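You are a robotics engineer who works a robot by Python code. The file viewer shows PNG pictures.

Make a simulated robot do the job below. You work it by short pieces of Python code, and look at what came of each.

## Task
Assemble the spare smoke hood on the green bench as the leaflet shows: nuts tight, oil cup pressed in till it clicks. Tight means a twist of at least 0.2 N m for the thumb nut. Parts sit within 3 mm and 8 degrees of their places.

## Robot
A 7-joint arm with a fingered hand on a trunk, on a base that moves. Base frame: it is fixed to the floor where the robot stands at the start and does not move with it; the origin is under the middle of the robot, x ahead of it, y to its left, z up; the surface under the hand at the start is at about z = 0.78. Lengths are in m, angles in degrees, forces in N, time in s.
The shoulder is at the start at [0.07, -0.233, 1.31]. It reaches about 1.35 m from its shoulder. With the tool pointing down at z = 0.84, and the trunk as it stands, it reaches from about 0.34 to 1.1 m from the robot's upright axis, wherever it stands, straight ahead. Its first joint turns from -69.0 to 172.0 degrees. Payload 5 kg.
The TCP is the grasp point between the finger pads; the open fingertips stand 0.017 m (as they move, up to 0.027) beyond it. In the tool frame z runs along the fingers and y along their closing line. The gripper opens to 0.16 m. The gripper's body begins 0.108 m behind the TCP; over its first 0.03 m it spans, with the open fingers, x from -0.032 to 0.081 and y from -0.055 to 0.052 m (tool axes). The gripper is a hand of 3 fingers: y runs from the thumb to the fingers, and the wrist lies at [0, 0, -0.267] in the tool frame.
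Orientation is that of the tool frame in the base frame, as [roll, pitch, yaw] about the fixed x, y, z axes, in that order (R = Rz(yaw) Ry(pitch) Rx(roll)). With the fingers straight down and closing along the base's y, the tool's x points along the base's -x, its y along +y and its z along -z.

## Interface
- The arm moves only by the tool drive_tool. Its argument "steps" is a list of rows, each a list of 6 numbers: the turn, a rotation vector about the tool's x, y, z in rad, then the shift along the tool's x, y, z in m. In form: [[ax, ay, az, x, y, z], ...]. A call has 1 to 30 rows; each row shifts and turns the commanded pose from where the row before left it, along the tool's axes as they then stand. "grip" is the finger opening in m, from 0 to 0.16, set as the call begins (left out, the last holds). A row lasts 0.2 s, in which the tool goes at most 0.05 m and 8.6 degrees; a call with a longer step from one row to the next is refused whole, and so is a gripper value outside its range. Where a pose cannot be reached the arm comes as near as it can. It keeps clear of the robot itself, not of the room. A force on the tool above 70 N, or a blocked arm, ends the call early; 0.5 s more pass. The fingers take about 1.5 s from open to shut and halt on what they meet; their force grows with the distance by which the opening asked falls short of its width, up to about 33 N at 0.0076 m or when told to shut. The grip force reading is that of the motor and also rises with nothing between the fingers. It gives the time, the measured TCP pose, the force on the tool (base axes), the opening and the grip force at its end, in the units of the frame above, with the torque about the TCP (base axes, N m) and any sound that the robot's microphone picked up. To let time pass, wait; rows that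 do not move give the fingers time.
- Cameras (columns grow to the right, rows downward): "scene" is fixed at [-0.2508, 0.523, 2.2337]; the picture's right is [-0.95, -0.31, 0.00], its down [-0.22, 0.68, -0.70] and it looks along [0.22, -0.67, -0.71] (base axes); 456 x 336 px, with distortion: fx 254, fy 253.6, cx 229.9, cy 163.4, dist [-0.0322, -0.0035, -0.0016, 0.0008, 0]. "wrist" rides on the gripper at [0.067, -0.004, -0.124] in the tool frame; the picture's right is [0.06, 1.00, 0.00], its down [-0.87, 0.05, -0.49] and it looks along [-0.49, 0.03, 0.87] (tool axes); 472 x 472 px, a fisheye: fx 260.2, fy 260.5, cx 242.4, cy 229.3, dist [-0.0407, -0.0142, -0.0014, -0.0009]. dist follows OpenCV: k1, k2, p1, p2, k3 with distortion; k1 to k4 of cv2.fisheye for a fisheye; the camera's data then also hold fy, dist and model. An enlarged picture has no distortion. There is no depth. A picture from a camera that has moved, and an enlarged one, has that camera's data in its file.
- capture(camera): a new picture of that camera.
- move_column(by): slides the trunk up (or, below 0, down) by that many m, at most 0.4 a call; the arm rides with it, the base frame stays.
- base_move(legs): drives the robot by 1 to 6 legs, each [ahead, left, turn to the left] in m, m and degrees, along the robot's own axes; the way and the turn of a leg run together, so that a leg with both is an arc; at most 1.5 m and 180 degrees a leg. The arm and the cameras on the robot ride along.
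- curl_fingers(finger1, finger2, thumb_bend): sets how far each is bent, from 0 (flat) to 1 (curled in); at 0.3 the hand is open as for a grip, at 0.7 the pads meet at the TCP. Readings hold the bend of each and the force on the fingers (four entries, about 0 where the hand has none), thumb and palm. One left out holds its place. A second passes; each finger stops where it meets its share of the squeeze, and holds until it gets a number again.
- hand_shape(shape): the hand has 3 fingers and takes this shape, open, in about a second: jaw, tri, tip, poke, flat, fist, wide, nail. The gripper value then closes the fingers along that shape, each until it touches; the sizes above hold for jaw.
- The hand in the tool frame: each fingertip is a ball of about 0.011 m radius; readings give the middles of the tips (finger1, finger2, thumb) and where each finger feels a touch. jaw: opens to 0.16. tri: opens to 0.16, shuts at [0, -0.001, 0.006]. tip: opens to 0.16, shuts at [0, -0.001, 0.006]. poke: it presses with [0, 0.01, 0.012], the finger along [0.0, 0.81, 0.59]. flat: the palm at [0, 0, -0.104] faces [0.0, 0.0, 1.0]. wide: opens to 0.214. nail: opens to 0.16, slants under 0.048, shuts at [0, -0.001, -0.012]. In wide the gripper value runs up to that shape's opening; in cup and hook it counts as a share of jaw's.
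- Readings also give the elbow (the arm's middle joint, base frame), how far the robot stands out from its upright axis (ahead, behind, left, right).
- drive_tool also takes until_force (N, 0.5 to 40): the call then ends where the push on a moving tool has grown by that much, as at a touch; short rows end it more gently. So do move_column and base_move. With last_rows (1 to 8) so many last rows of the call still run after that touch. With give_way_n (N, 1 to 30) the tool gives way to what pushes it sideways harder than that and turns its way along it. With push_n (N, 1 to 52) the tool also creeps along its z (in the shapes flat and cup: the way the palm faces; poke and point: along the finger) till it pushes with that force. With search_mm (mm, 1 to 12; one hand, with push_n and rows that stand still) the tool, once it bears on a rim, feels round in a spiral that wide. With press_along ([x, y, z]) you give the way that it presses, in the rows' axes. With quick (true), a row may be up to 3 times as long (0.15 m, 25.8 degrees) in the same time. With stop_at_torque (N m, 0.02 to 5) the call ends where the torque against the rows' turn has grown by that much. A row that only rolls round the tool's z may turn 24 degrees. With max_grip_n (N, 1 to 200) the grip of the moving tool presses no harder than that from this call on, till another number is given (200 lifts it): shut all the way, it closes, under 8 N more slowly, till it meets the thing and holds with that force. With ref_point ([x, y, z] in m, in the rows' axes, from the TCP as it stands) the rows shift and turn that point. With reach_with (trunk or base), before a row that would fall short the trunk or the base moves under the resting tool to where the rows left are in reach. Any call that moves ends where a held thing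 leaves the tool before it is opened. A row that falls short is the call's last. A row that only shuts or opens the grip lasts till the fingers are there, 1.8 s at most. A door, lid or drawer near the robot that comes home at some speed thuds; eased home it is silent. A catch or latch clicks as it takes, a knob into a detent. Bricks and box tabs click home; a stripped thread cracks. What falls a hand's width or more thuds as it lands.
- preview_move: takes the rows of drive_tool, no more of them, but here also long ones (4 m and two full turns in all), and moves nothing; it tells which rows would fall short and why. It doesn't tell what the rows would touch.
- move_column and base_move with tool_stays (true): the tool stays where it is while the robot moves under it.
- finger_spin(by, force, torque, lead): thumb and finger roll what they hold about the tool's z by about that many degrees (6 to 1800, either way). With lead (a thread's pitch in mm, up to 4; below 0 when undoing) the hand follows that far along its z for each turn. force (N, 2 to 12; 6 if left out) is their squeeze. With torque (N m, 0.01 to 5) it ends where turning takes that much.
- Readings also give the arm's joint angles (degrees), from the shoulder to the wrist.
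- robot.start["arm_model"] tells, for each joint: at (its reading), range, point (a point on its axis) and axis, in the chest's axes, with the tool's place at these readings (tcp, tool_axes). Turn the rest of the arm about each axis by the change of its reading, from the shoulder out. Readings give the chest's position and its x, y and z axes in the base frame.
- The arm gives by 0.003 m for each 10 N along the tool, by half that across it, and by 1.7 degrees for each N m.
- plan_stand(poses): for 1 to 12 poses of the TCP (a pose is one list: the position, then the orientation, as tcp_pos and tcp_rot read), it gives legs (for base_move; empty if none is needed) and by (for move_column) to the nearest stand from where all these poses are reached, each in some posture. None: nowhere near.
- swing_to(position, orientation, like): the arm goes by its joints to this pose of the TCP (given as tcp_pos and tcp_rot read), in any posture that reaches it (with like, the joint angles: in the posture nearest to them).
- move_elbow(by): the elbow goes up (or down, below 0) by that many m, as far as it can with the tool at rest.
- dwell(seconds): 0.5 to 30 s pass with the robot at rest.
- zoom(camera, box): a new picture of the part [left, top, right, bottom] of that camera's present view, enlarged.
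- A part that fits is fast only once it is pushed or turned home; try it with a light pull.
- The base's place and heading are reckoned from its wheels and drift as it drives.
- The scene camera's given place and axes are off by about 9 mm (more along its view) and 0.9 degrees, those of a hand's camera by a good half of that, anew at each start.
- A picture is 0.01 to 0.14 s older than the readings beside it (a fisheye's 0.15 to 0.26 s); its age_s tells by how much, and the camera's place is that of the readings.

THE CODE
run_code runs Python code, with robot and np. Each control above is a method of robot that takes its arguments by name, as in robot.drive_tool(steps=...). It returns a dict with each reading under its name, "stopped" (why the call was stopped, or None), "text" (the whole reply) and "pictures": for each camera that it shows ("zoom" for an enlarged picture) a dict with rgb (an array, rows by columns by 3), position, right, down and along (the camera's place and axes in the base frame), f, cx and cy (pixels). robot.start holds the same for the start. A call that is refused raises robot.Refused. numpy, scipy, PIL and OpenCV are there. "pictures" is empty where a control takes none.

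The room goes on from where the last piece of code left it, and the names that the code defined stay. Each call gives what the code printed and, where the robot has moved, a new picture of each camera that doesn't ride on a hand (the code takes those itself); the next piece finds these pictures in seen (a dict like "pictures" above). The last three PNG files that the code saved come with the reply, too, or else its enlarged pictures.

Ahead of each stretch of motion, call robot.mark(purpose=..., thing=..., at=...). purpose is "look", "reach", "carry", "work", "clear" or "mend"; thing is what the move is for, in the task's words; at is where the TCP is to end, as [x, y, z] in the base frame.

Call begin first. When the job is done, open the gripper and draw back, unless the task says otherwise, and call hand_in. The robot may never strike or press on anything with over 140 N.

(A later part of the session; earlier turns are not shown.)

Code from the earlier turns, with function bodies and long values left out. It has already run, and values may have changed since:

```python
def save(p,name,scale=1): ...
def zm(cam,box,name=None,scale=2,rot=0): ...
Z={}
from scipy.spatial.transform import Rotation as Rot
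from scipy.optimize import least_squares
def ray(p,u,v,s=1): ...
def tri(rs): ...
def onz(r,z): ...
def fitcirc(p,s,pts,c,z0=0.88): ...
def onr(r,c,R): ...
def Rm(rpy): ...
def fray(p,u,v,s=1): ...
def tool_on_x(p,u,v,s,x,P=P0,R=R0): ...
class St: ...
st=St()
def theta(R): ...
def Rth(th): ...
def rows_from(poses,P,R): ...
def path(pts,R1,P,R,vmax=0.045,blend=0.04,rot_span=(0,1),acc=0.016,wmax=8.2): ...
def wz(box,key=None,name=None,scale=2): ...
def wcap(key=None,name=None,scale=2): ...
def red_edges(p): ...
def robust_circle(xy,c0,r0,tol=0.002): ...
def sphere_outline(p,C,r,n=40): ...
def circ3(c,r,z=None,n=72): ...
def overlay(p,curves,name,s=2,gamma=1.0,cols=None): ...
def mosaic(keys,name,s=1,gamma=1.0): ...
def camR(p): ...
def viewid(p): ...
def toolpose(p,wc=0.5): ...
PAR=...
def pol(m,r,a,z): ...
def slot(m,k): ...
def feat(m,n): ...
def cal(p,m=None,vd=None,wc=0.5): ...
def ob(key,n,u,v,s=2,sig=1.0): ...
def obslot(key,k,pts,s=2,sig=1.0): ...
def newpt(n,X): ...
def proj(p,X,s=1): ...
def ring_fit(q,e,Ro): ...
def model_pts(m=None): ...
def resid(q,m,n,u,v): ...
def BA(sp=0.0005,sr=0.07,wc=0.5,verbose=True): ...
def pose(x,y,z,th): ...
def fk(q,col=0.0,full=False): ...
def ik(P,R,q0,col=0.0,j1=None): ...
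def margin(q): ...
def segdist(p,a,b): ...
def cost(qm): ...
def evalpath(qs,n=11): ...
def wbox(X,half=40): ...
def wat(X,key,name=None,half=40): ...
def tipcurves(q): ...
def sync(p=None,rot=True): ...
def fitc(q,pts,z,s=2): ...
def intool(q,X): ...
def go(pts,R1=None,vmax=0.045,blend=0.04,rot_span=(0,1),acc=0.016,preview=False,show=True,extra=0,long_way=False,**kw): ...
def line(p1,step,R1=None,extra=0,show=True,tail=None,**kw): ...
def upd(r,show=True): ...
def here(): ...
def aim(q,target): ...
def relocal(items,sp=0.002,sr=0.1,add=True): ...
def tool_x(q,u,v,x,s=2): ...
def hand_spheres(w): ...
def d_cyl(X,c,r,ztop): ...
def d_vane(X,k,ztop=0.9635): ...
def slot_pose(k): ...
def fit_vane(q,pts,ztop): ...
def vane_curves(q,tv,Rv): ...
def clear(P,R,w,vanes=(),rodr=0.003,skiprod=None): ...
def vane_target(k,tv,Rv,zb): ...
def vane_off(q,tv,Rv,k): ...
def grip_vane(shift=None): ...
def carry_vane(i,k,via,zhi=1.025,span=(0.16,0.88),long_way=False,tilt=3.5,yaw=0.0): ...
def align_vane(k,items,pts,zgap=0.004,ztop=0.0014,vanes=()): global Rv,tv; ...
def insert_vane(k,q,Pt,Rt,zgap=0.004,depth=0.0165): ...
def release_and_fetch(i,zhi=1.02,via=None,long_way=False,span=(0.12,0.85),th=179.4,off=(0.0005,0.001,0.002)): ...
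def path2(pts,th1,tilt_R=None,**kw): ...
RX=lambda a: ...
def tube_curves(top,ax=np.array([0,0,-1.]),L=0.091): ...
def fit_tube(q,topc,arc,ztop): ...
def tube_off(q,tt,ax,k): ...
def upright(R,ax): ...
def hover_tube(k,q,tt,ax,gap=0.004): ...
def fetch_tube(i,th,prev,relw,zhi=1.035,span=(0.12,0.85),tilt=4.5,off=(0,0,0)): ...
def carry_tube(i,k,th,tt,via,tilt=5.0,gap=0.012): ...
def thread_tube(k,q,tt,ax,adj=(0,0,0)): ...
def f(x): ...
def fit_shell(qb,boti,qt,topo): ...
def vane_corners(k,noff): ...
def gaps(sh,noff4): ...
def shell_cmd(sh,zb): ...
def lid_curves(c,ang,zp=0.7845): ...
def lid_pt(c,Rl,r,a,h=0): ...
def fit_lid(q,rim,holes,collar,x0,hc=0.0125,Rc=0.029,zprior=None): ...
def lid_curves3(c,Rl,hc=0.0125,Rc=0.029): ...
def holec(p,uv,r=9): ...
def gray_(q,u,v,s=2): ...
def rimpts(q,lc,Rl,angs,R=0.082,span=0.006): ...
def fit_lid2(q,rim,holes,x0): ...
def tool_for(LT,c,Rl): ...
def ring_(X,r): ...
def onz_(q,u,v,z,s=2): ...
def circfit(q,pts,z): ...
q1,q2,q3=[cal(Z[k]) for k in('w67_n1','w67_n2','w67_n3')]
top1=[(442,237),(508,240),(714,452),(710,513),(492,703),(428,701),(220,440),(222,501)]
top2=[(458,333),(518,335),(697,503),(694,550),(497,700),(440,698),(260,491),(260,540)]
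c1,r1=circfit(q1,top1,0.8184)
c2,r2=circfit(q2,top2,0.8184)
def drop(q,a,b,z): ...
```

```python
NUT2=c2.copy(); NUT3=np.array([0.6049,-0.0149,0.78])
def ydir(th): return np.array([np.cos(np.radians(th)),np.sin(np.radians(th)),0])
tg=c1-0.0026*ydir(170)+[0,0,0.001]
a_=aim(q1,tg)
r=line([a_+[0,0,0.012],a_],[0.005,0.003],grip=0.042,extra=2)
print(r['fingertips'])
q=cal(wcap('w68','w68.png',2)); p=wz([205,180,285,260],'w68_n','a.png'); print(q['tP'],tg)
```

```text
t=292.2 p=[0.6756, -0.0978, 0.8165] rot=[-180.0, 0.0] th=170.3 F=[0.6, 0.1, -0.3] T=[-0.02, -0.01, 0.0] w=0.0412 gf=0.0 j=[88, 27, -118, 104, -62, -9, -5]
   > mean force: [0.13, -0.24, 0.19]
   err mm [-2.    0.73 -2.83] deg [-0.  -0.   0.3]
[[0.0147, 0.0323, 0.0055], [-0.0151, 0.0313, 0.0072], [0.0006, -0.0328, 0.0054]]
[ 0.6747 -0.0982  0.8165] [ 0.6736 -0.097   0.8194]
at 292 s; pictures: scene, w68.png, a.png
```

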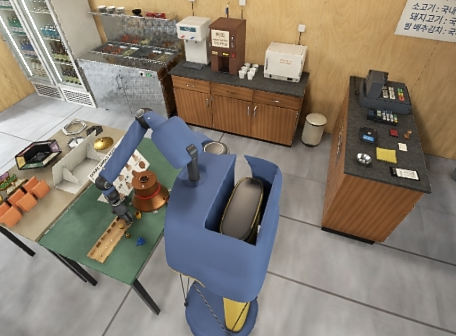

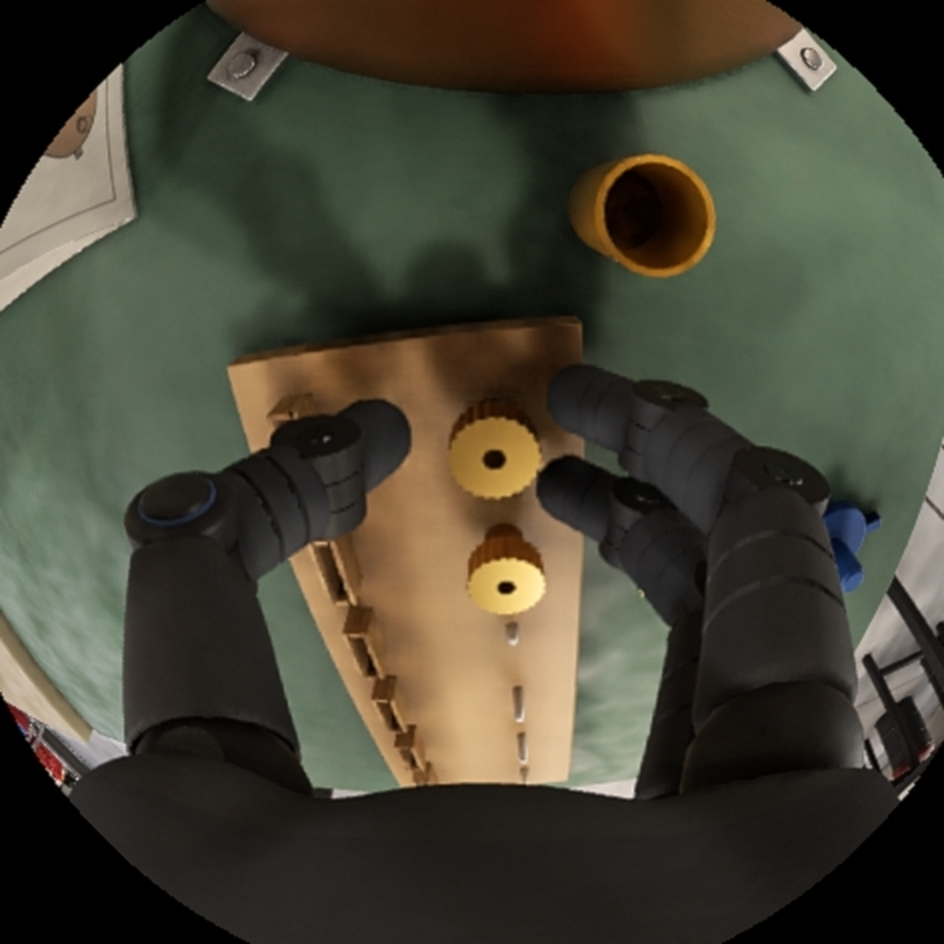

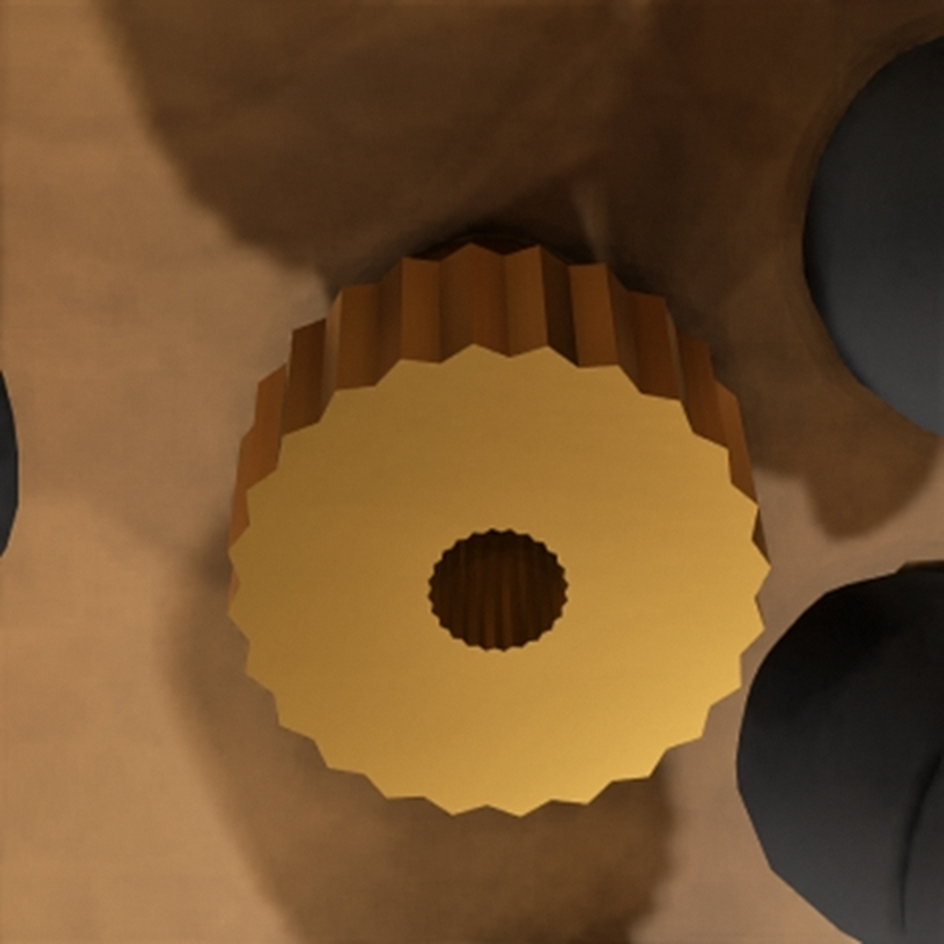

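```python
qn=cal(p); cN,rN=circfit(qn,[(474,344),(548,346),(770,568),(764,628),(521,817),(452,815),(228,553),(228,612)],0.8184)
print(cN,rN,qn['tR'].T@(cN-qn['tP']))
r=line([st.cP+qn['tR']@np.array([-0.0006,0.0006,0])+[0,0,0.001]],0.003,grip=0.0,max_grip_n=8,extra=4)
print(r['finger forces'],r['fingertips'])
robot.mark(purpose='carry',thing='thumb nut',at=[0.608,-0.380,1.012])
r=go([st.cP+[0,0,0.03]],vmax=0.015,acc=0.005,extra=1)
print(r['finger forces'],r['fingertips'])
q=cal(wcap('w69')); p=wz([205,180,285,260],'w69_n','a.png')
```

```text
[ 0.6715 -0.0963  0.8184] 0.013307909756366115 [-0.0013  0.0035 -0.0019]
t=293.7 p=[0.6752, -0.097, 0.8182] rot=[-180.0, 0.0] th=170.3 F=[-0.7, -0.3, 0.5] T=[0.0, 0.01, 0.0] w=0.0151 gf=3.5 j=[88, 27, -118, 104, -62, -9, -5]
   > mean force: [-0.42, -0.01, 0.17]
   > touch: [[0.0101, 0.0103, 0.0076], [-0.0087, 0.0133, 0.0065], [-0.0014, -0.0095, 0.0049]]
   err mm [-1.91  0.84 -2.13] deg [-0.  -0.   0.3]
[1.2, 1.5, 0.0, 0.0, 2.0, 0.1] [[0.0154, 0.0162, 0.0067], [-0.0148, 0.0189, 0.0059], [0.0002, -0.0213, 0.0041]]
t=294.8 p=[0.6764, -0.0977, 0.8483] rot=[-179.9, 0.1] th=170.3 F=[0.2, 0.4, -0.7] T=[0.0, 0.0, -0.01] w=0.015 gf=8.1 j=[90, 28, -117, 106, -64, -8, -4]
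   > touch: [[0.0097, 0.0103, 0.0061], [-0.0078, 0.0135, 0.0063], [-0.0008, -0.0088, 0.0049]]
   err mm [-0.71  0.14 -2.03] deg [ 0.08 -0.12  0.3 ]
[3.8, 3.8, 0.0, 0.0, 6.6, 0.0] [[0.0149, 0.0175, 0.006], [-0.015, 0.0174, 0.0073], [0.0002, -0.0195, 0.0036]]
at 295 s; pictures: scene, a.png
```

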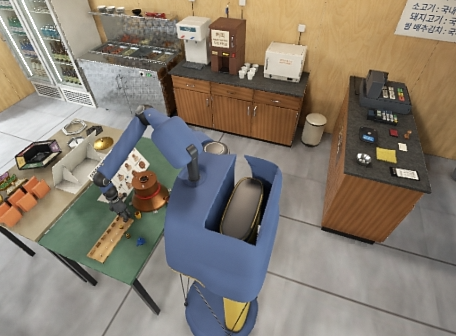

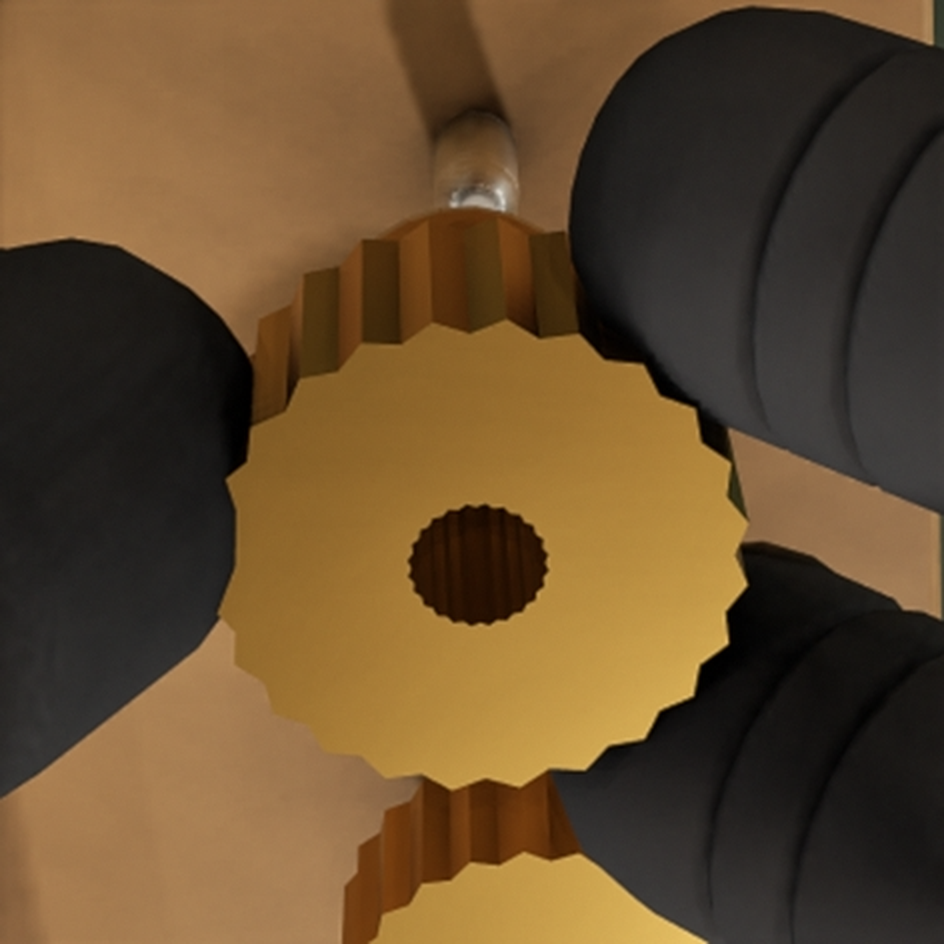

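```python
def nut_pt(c,Rn,i,dz=0,r=0.0133): 
    a=-np.radians(15*i); return c+Rn@np.array([r*np.cos(a),r*np.sin(a),-dz])
def fit_nut(q,top,bot,z0=None,show=True):
    i0=list(top)[0]; z0=z0 or q['tP'][2]
    c0,_=circfit(q,list(top.values()),z0); X=onz_(q,*top[i0],z0)-c0; a0=np.arctan2(X[1],X[0])+np.radians(15*i0)
    mk=lambda x:Rot.from_rotvec([x[3],x[4],0]).as_matrix()@Rot.from_euler('z',x[5]).as_matrix()
    def f(x):
        Rn=mk(x); r=[]
        for d,dz in((top,0),(bot,0.012)):
            for i,uv in d.items(): r+=list(proj(q,nut_pt(x[:3],Rn,i,dz),2)[0]-uv)
        return np.array(r)
    s=least_squares(f,[*c0,0,0,a0],x_scale=[1e-3]*3+[0.01]*3,loss='soft_l1',f_scale=1.5); Rn=mk(s.x); c=s.x[:3]
    ct=q['tR'].T@(c-q['tP']); ax=q['tR'].T@(-Rn[:,2])
    if show: print('top',np.round(c,4),'up',np.round(Rn[:,2],4),'rms',round(s.fun.std(),2),'| in tool top',np.round(ct,4),'axis',np.round(ax,4),'stem end',np.round(ct+0.027*ax,4))
    return c,Rn,ct,ax
top={0:(434,322),1:(507,320),2:(578,333),3:(643,363),4:(696,407),5:(731,462),6:(748,524),7:(747,585),8:(728,644),9:(693,697),12:(521,787),13:(453,790),14:(385,778),17:(235,665),18:(219,611),20:(226,481),22:(298,377),23:(362,342)}
bot={0:(431,219),1:(500,217),23:(362,239),22:(303,273)}
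cN,RnN,ctN,axN=fit_nut(cal(p),top,bot)
```

```text
top [ 0.673  -0.0972  0.8493] up [-0.0146  0.0091  0.9999] rms 1.82 | in tool top [-0.0003  0.0025 -0.0011] axis [ 0.009  -0.0145  0.9999] stem end [-0.0001  0.0021  0.0259]
at 295 s; pictures: none, as the robot has not moved
```

```python
rod2=feat(PAR,('rod',2)); Rg=Rth(170)
tg=rod2+[0,0,0.006]-Rg@(ctN+0.027*axN); print(tg)
a_=tg+np.array([0.002,0,0.0005])
robot.mark(purpose='carry',thing='thumb nut',at=(tg-[0,0,0.009]).tolist())
r=go([[0.672,-0.11,1.0],[0.65,-0.22,1.045],[a_[0]+0.003,a_[1]+0.02,1.04],a_],Rg,blend=0.05,acc=0.012,extra=2)
q=cal(wcap('w70','w70.png',2)); p=wz([205,180,285,260],'w70_n','a.png')
print(q['tP'])
```

```text
[ 0.6098 -0.3809  1.0154]
t=298.1 p=[0.6078, -0.3815, 1.0139] rot=[-179.8, 0.0] th=170.3 F=[-0.3, 0.4, 0.0] T=[0.0, 0.0, 0.01] w=0.0151 gf=8.0 j=[110, 60, -123, 122, -72, -1, -20]
   > mean force: [-0.02, -0.07, -0.8]
   > touch: [[0.0097, 0.01, 0.0059], [-0.0076, 0.0134, 0.006], [-0.0007, -0.0084, 0.0053]]
   err mm [-4.01 -0.65 -1.98] deg [-0.03 -0.2   0.3 ]
[ 0.6067 -0.3806  1.0132]
at 298 s; pictures: scene, w70.png, a.png
```

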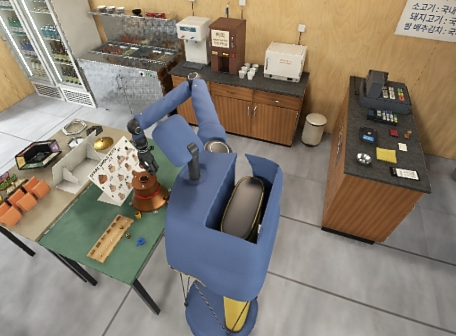

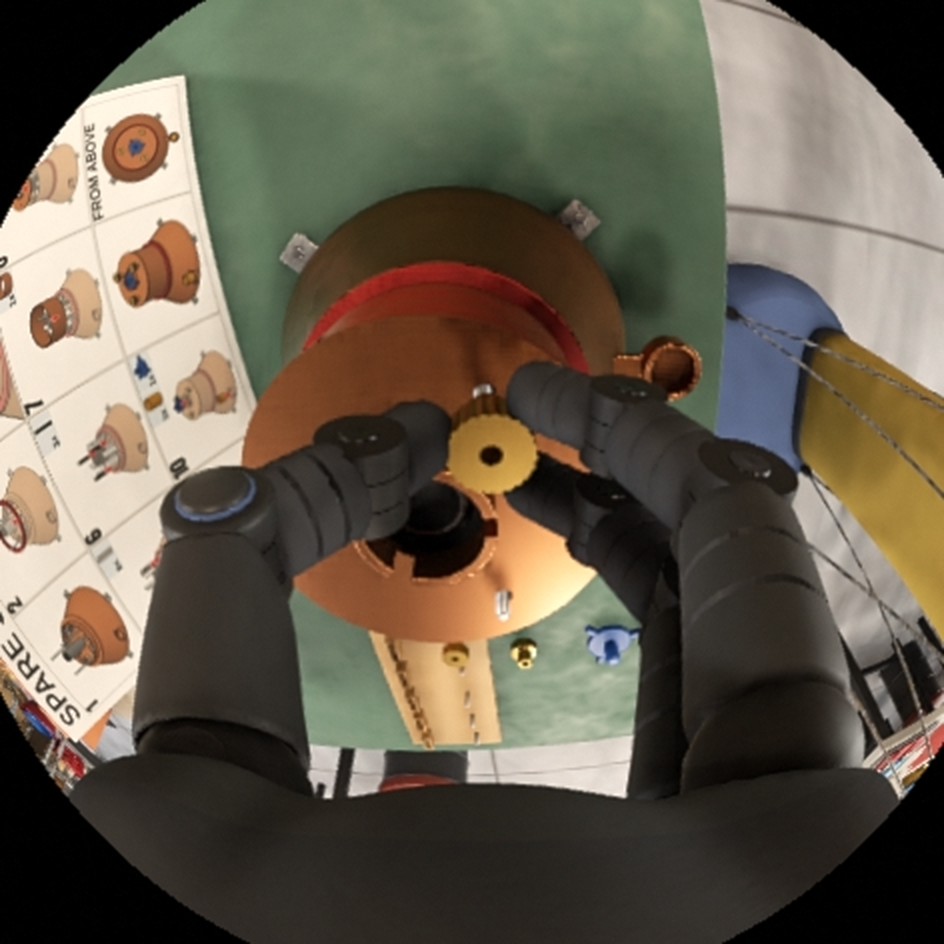

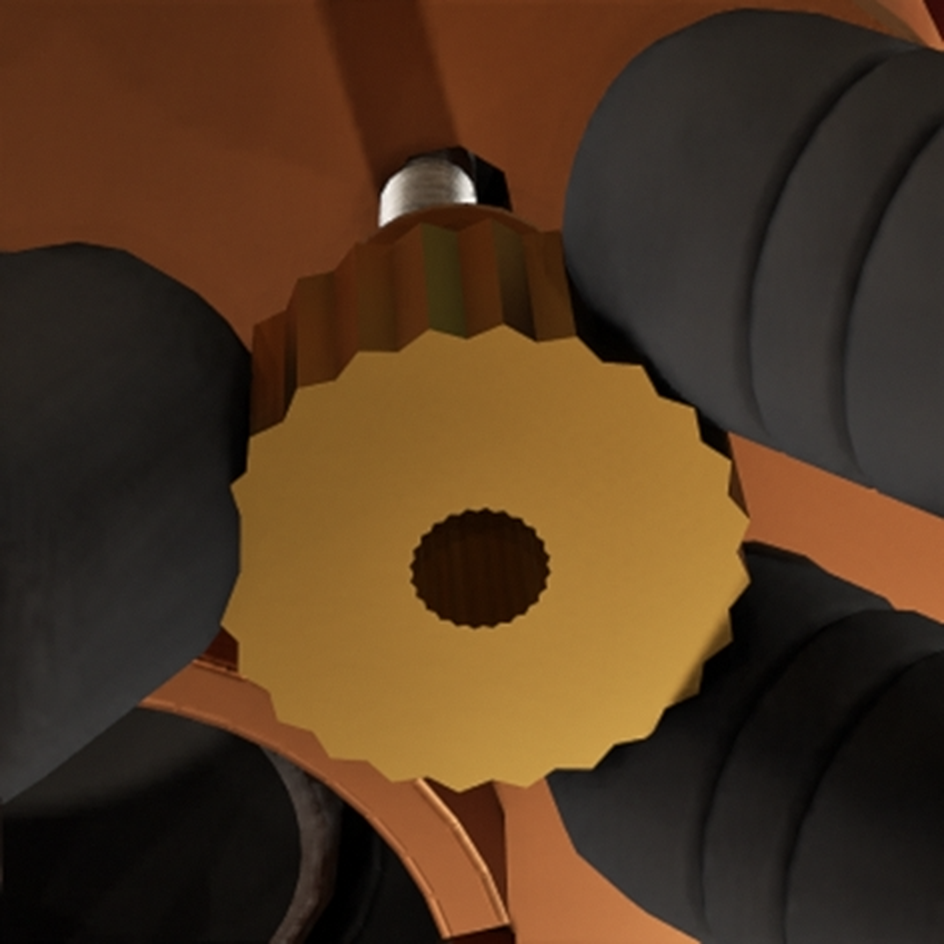

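```python
q=cal(Z['w70'])
ims=[]
for key,X in(('w70_D',feat(PAR,('bolt','D'))),('w70_A',feat(PAR,('bolt','A'))),('w70_r1',feat(PAR,('rod',1)))):
    p_=wat(X,key,None,20); overlay(cal(p_),[X[None]],key+'.png',2); print(key,proj(cal(p_),X,2))
wat(feat(PAR,('holder',)),'w70_hold',None,30)
top={0:(429,329),1:(503,324),2:(575,336),3:(642,365),4:(695,407),5:(732,461),6:(749,519),7:(750,581),8:(733,640),9:(697,694),12:(526,787),13:(459,791),14:(391,782),15:(328,757),17:(238,674),18:(220,620),20:(230,487),22:(298,387),23:(358,351)}
bot={0:(422,222),1:(492,219),23:(357,241),22:(298,278)}
cN,RnN,ctN,axN=fit_nut(cal(Z['w70_n']),top,bot)
```

```text
w70_D [[503.0597 495.6998]]
w70_A [[459.5278 496.5749]]
w70_r1 [[466.5496 460.4662]]
top [ 0.6043 -0.3798  1.0146] up [-0.0316  0.0317  0.999 ] rms 2.31 | in tool top [-0.0004  0.0025 -0.0014] axis [ 0.0258 -0.0331  0.9991] stem end [0.0003 0.0017 0.0256]
at 298 s; pictures: w70_D.png, w70_A.png, w70_r1.png
```

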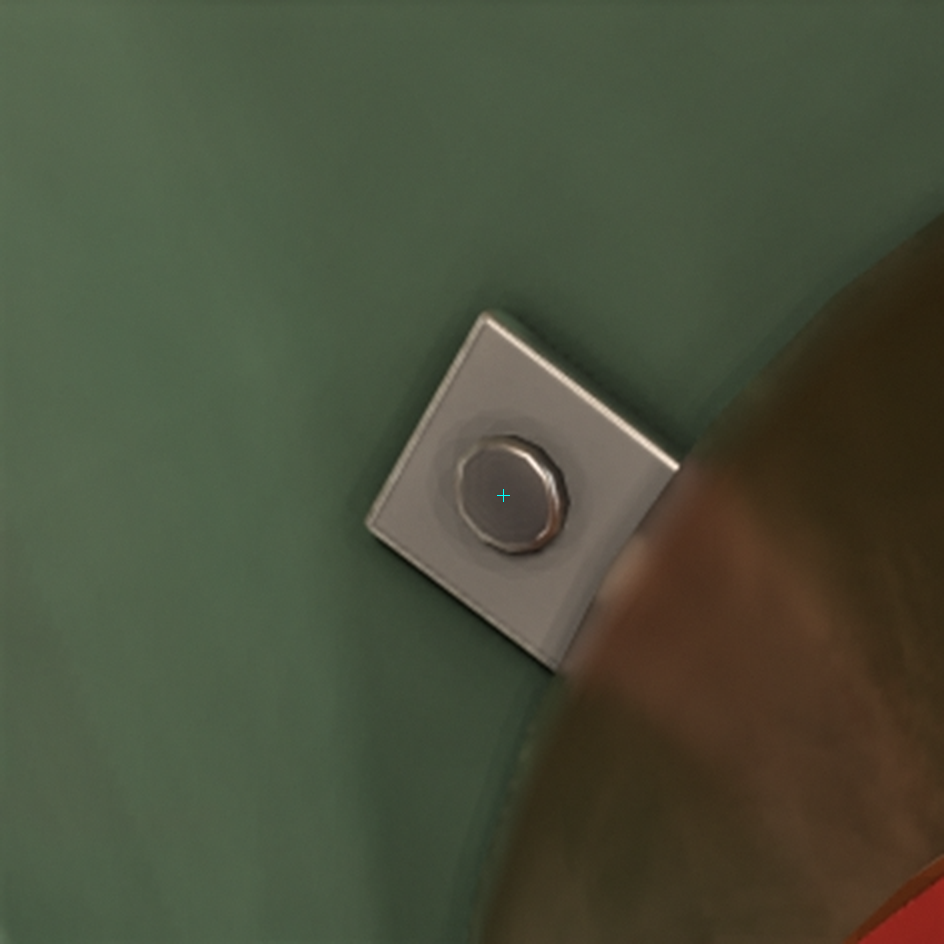

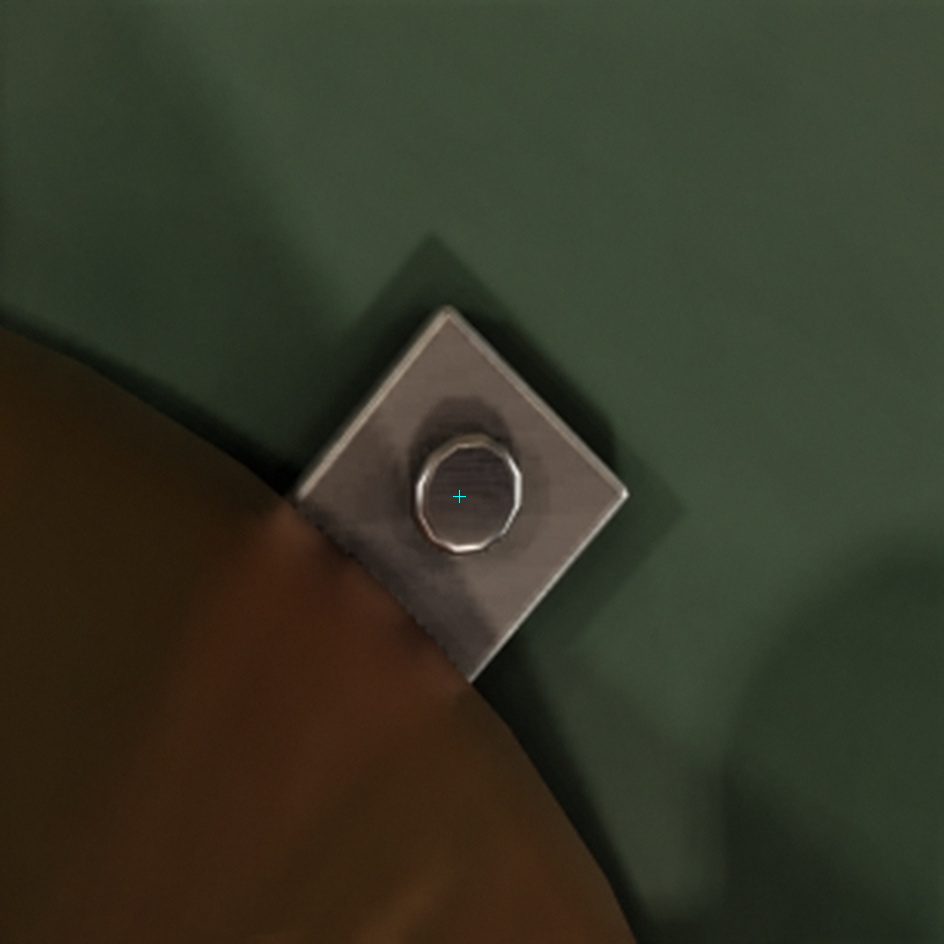

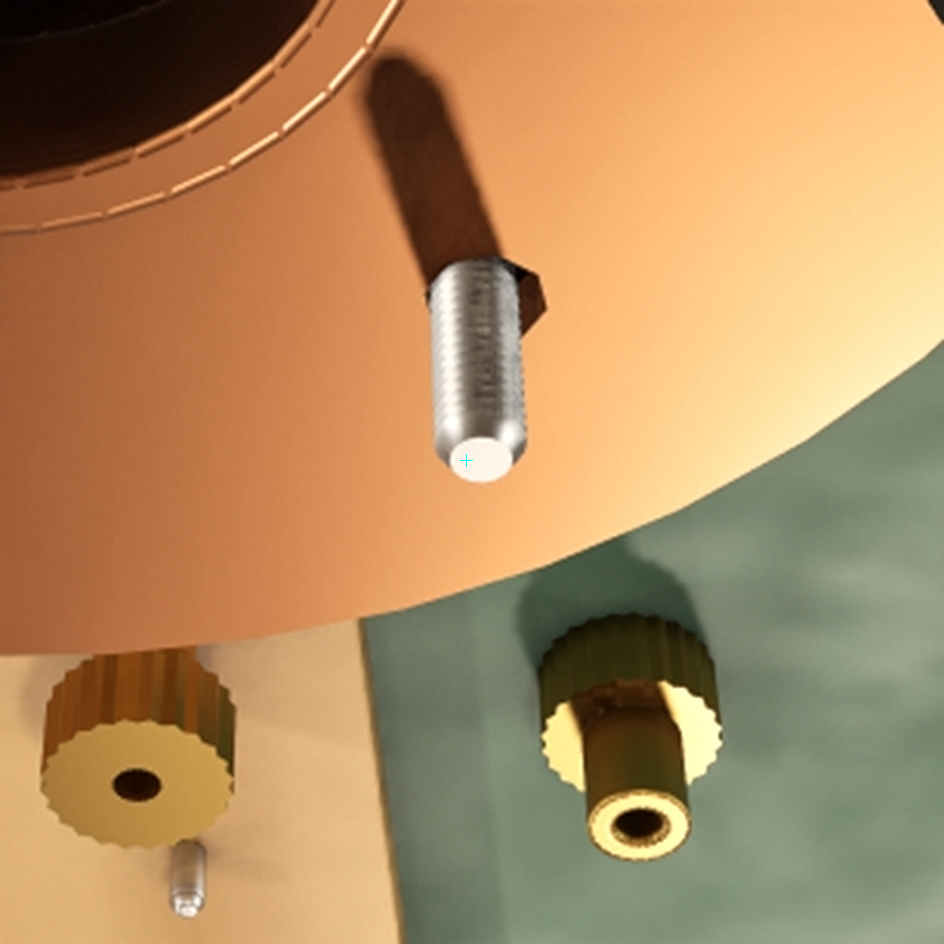

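```python
relocal([('w70_D',('bolt','D'),506,495),('w70_A',('bolt','A'),469,495),('w70_r1',('rod',1),481,460)])
qn=cal(Z['w70_n']); cN,RnN,ctN,axN=fit_nut(qn,top,bot)
end=cN-RnN[:,2]*0.027; print('stem end - rod tip mm',np.round((end-rod2)*1000,2))
def nut_curves(c,Rn):
    return [np.array([nut_pt(c,Rn,i,dz,r_) for i in np.linspace(0,24,49)]) for dz,r_ in((0,0.0133),(0.012,0.0133),(0.027,0.0075))]
overlay(qn,nut_curves(cN,RnN)+[ring_(rod2-[0,0,0.0155],0.0029),ring_(rod2-[0,0,0.002],0.0029)],'a.png',2,gamma=0.7)
```

```text
view shift mm [ 0.92  0.14 -0.23] deg [-0.01  0.06 -0.01] rms px 0.66
top [ 0.6052 -0.3796  1.0144] up [-0.0305  0.0319  0.999 ] rms 2.31 | in tool top [-0.0004  0.0025 -0.0014] axis [ 0.0258 -0.0331  0.9991] stem end [0.0003 0.0017 0.0256]
stem end - rod tip mm [-1.76 -0.08  3.94]
at 298 s; pictures: a.png
```

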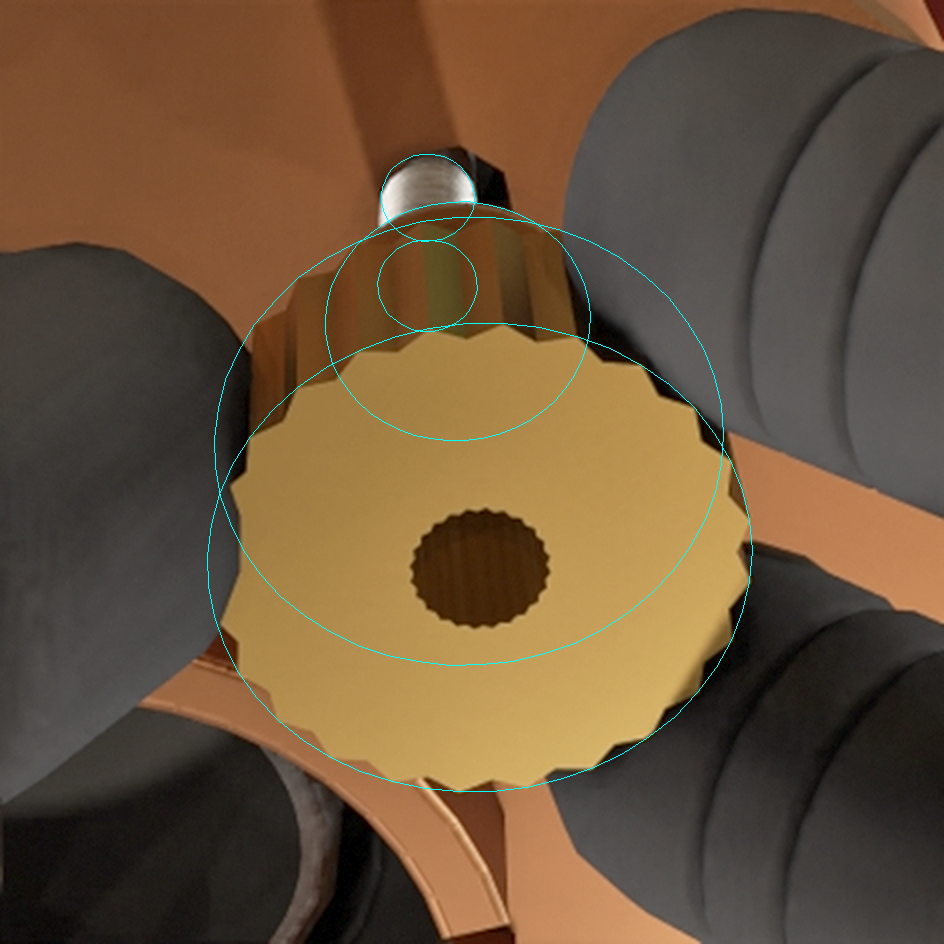

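```python
off=qn['tP']-st.P
r=line([st.cP+[0.0012,0,-0.0015],st.cP+[0.0012,0,-0.019]],[0.002,0.0025],until_force=2.5)
print(r['finger forces'],r['fingertips'])
q=cal(wcap('w71')); p=wz([205,180,285,260],'w71_n','a.png'); print(q['tP'],'stem end',q['tP']+q['tR']@(ctN+0.027*axN)-rod2)
```

```text
t=300.3 p=[0.6117, -0.3825, 0.9993] rot=[-179.9, 0.0] th=170.3 F=[0.2, -2.9, -0.9] T=[0.02, 0.03, 0.0] w=0.0152 gf=8.3 j=[108, 60, -123, 122, -71, -2, -21]
   > touch: [[0.0098, 0.0099, 0.0053], [-0.0068, 0.0116, 0.0059], [-0.0009, -0.009, 0.0036]]
   > stopped in row 8: touch
   err mm [-1.31 -1.65 -0.  ] deg [-0.02 -0.1   0.3 ]
[4.7, 4.1, 0.0, 0.1, 6.6, 0.1] [[0.0149, 0.0175, 0.006], [-0.0148, 0.017, 0.0066], [0.0002, -0.0195, 0.0036]]
[ 0.6098 -0.3814  0.999 ] stem end [ 0.0003 -0.0011 -0.0101]
at 300 s; pictures: scene, a.png
```

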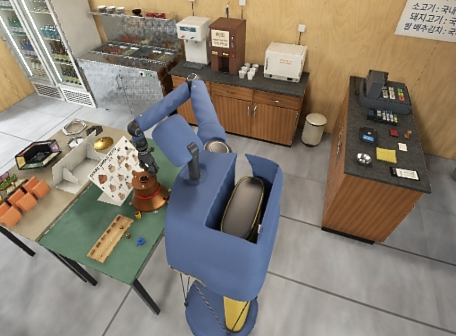

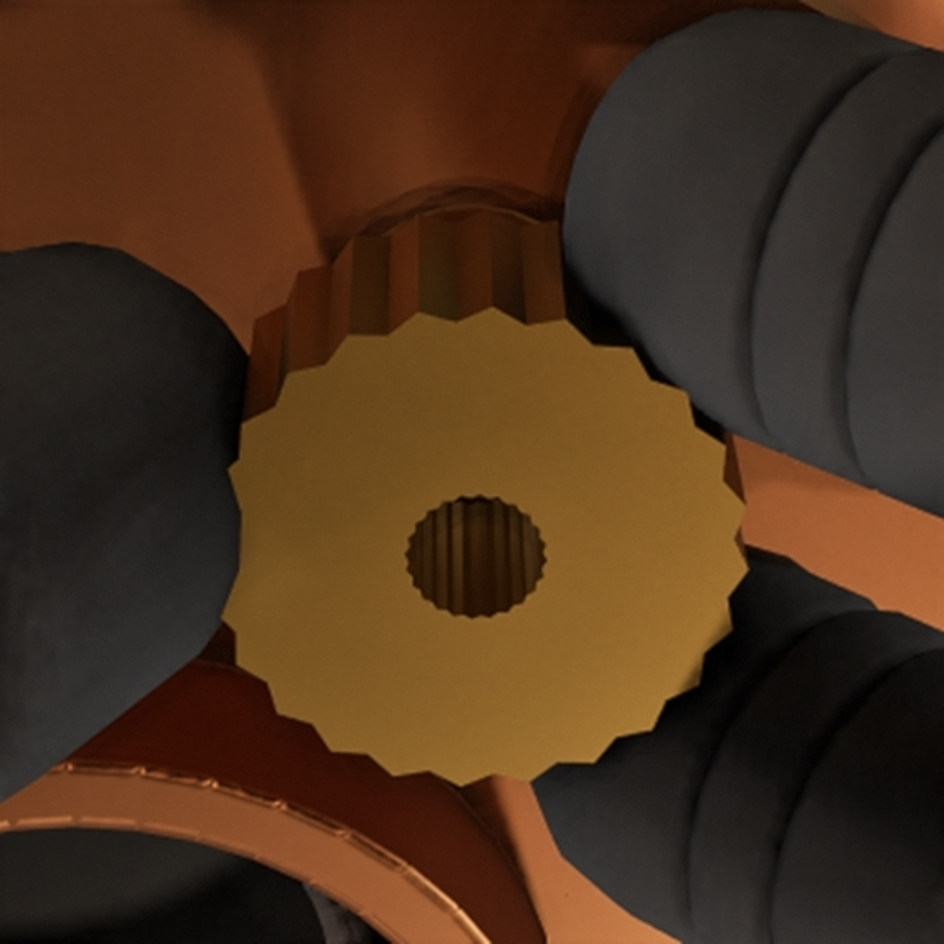

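```python
zm('scene',[138,168,162,188],'s.png',2)
for key,X in(('w71_A',feat(PAR,('bolt','A'))),('w71_r1',feat(PAR,('rod',1)))):
    p_=wat(X,key,None,20); overlay(cal(p_),[X[None]],key+'.png',1); print(key,proj(cal(p_),X,2))
```

```text
w71_A [[458.3135 502.7116]]
w71_r1 [[462.1543 462.3599]]
at 300 s; pictures: s.png, w71_A.png, w71_r1.png
```

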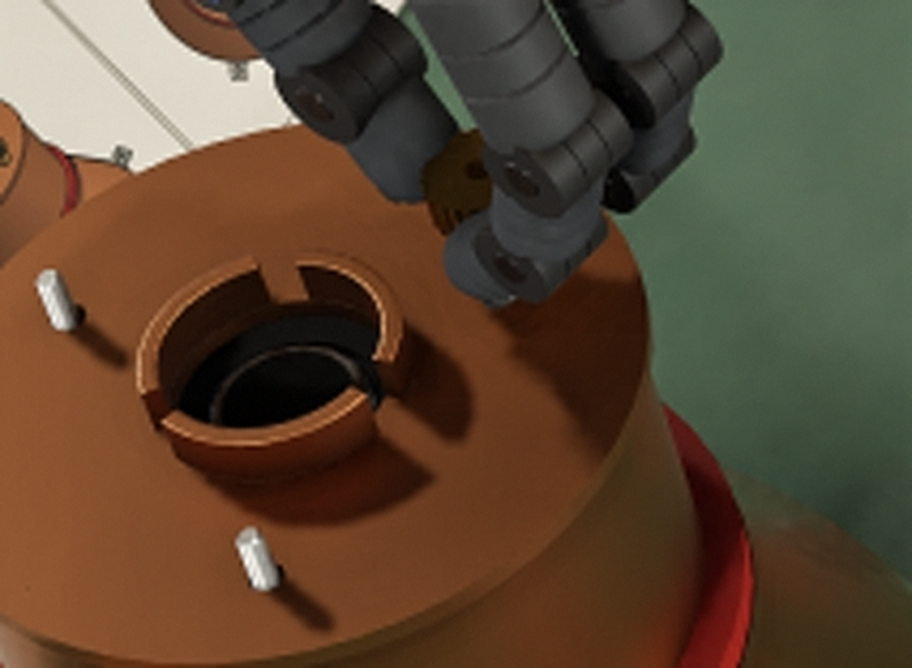

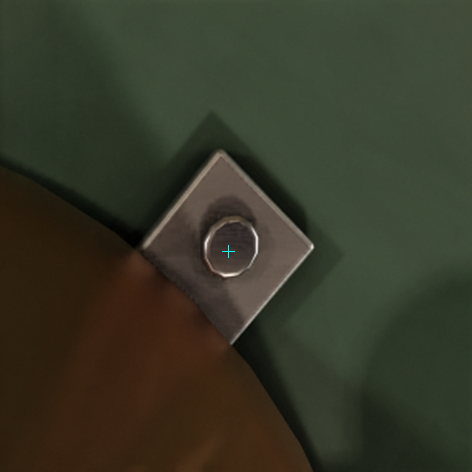

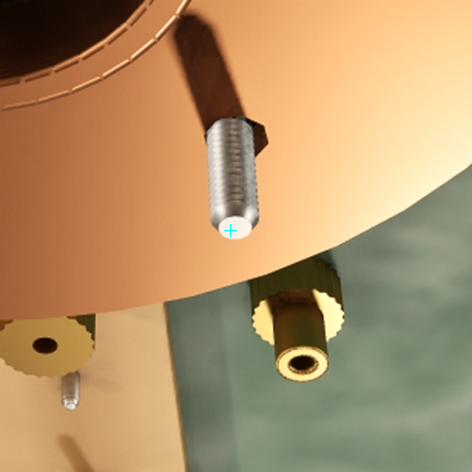

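```python
qn=relocal([('w71_A',('bolt','A'),462,494),('w71_r1',('rod',1),471,456)],add=False)
print('rod axis in tool',qn['tR'].T@(rod2-qn['tP']), qn['tP'])
robot.mark(purpose='work',thing='thumb nut',at=[0.610,-0.381,0.994])
r=line([st.cP+[0,-0.0005,-0.003]],0.0015,until_force=2.5)
print(r['finger forces'],r['fingertips'])
```

```text
view shift mm [ 0.45  0.53 -0.04] deg [ 0.01  0.02 -0.07] rms px 0.06
rod axis in tool [-0.0001  0.0025  0.0155] [ 0.6102 -0.3809  0.999 ]
t=301.5 p=[0.6117, -0.3828, 0.9992] rot=[-179.9, 0.0] th=170.3 F=[1.3, 1.4, -0.3] T=[0.02, 0.01, -0.04] w=0.0156 gf=8.5 j=[108, 60, -123, 122, -71, -2, -21]
   > touch: [[0.0099, 0.0096, 0.0063], [-0.0087, 0.0126, 0.0058], [-0.0007, -0.009, 0.004]]
   > stopped in row 3: touch
   err mm [-1.31 -1.88  0.31] deg [-0.02 -0.1   0.3 ]
[4.0, 5.6, 0.1, 0.0, 6.7, 0.0] [[0.0149, 0.0175, 0.006], [-0.0148, 0.017, 0.0066], [0.0002, -0.0195, 0.0036]]
at 301 s; pictures: scene
```

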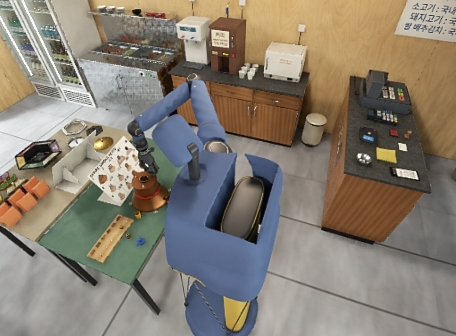

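```python
r=robot.finger_spin(by=90,lead=1.0,torque=0.3,force=6); print(r['text']); upd(r,False)
q=cal(wcap('w72','w72.png',2)); p=wz([205,180,285,260],'w72_n','a.png')
```

```text
time_s: 308.9
tcp_pos: [0.6082, -0.3846, 0.9989]
tcp_rot: [179.8, 0.2, 170.1]
wrist_force: [0.4, 0.1, -0.7]
mean force: [-0.22, 0.28, 0.58]
wrist_torque: [0.03, -0.02, -0.03]
grip_width: 0.0234
finger_force: 0.1
shape: tip
bend: [0.64, 0.64, 0.64]
finger forces: [0.1, 0.0, 0.0, 0.0, 0.0, 0.1]
fingertips: [[0.0156, 0.0219, 0.0061], [-0.0151, 0.0226, 0.0059], [-0.0002, -0.0231, 0.0052]]
joint angles: [87.6, 63.5, -96.0, 121.1, -83.5, -5.6, 67.3]
elbow: [0.3524, -0.7202, 1.4108]
trunk travel left (down, up): [-0.818, 0.122]
robot x, y, heading: [-0.0003, -0.001, 0.1]
stands out: [0.684, 0.28, 0.28, 0.812]
chest position: [0.0062, -0.0077, 1.4298]
chest axes: [[1.0, 0.0, -0.0036], [0.0, 1.0, 0.0052], [0.0036, -0.0052, 1.0]]
fingers rolled: 90.0
strokes: 2
at 309 s; pictures: scene, w72.png, a.png
```

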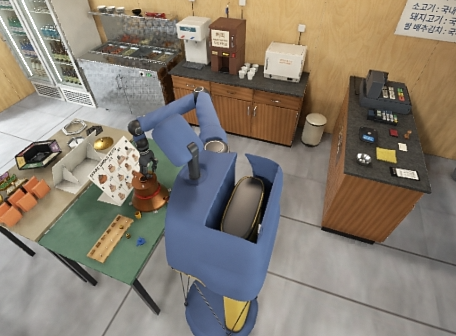

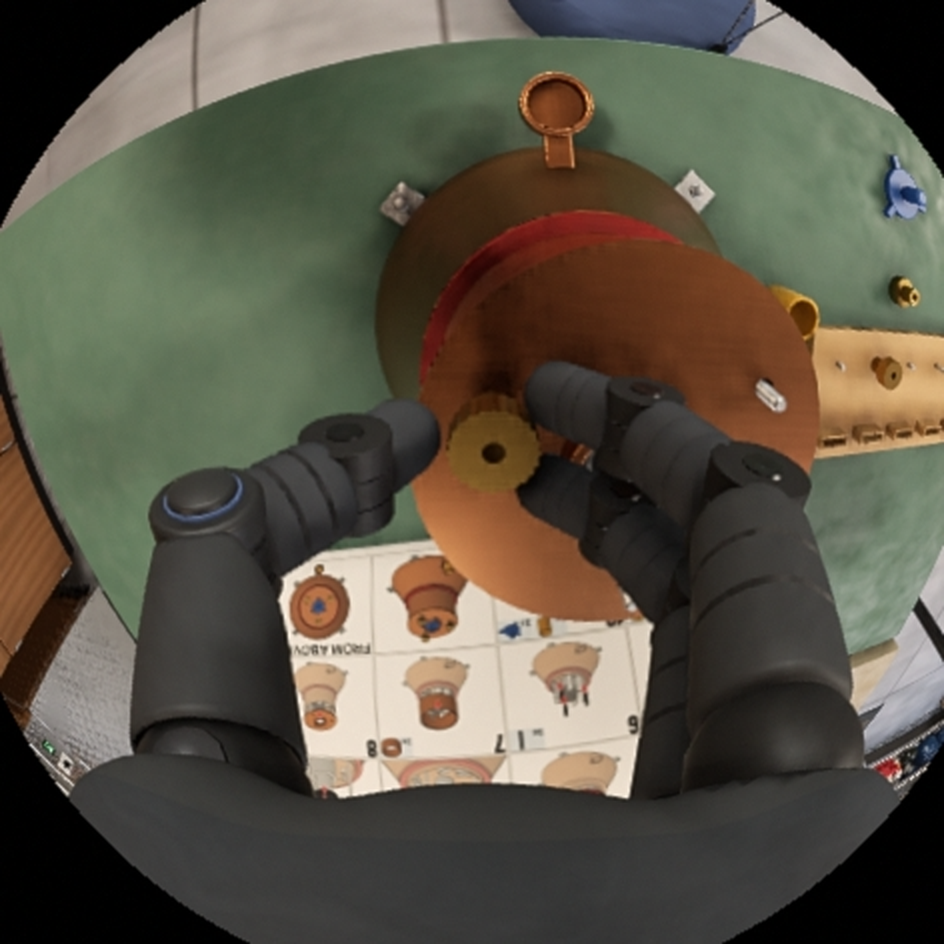

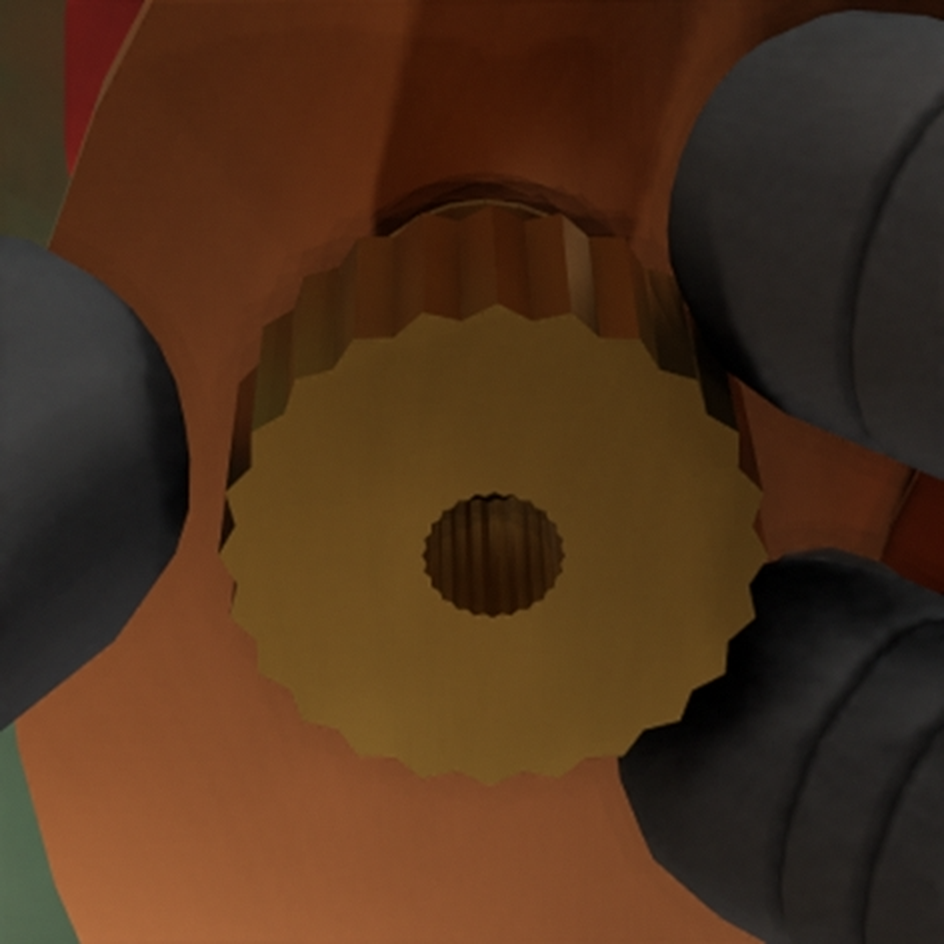

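```python
st.cP,st.cR=st.P.copy(),st.R.copy()
for key,X in(('w72_A',feat(PAR,('bolt','A'))),('w72_B',feat(PAR,('bolt','B'))),('w72_r1',feat(PAR,('rod',1)))):
    p_=wat(X,key,None,20); overlay(cal(p_),[X[None]],key+'.png',2); print(key,proj(cal(p_),X,2))
wat(feat(PAR,('holder',)),'w72_hold',None,30)
top={23:(423,311),0:(498,304),1:(572,313),2:(640,339),3:(697,380),4:(739,432),5:(763,492),6:(768,556),7:(754,617),9:(683,719),10:(624,755),11:(560,778),12:(490,785),13:(421,777),14:(355,754),15:(299,718),17:(230,612),18:(219,551),19:(226,490),20:(251,430),21:(294,378),22:(353,338)}
bot={2:(629,238),1:(564,215),22:(360,238),21:(303,275),20:(263,325)}
fit_nut(cal(Z['w72_n']),top,bot);
```

```text
w72_A [[496.8335 508.9559]]
w72_B [[428.8919 528.8524]]
w72_r1 [[443.0266 495.1291]]
top [ 0.608  -0.3804  1.0007] up [-0.0042 -0.0065  1.    ] rms 1.37 | in tool top [ 0.0009  0.0031 -0.0022] axis [-0.0001  0.0046  1.    ] stem end [0.0009 0.0032 0.0248]
at 309 s; pictures: w72_A.png, w72_B.png, w72_r1.png
```

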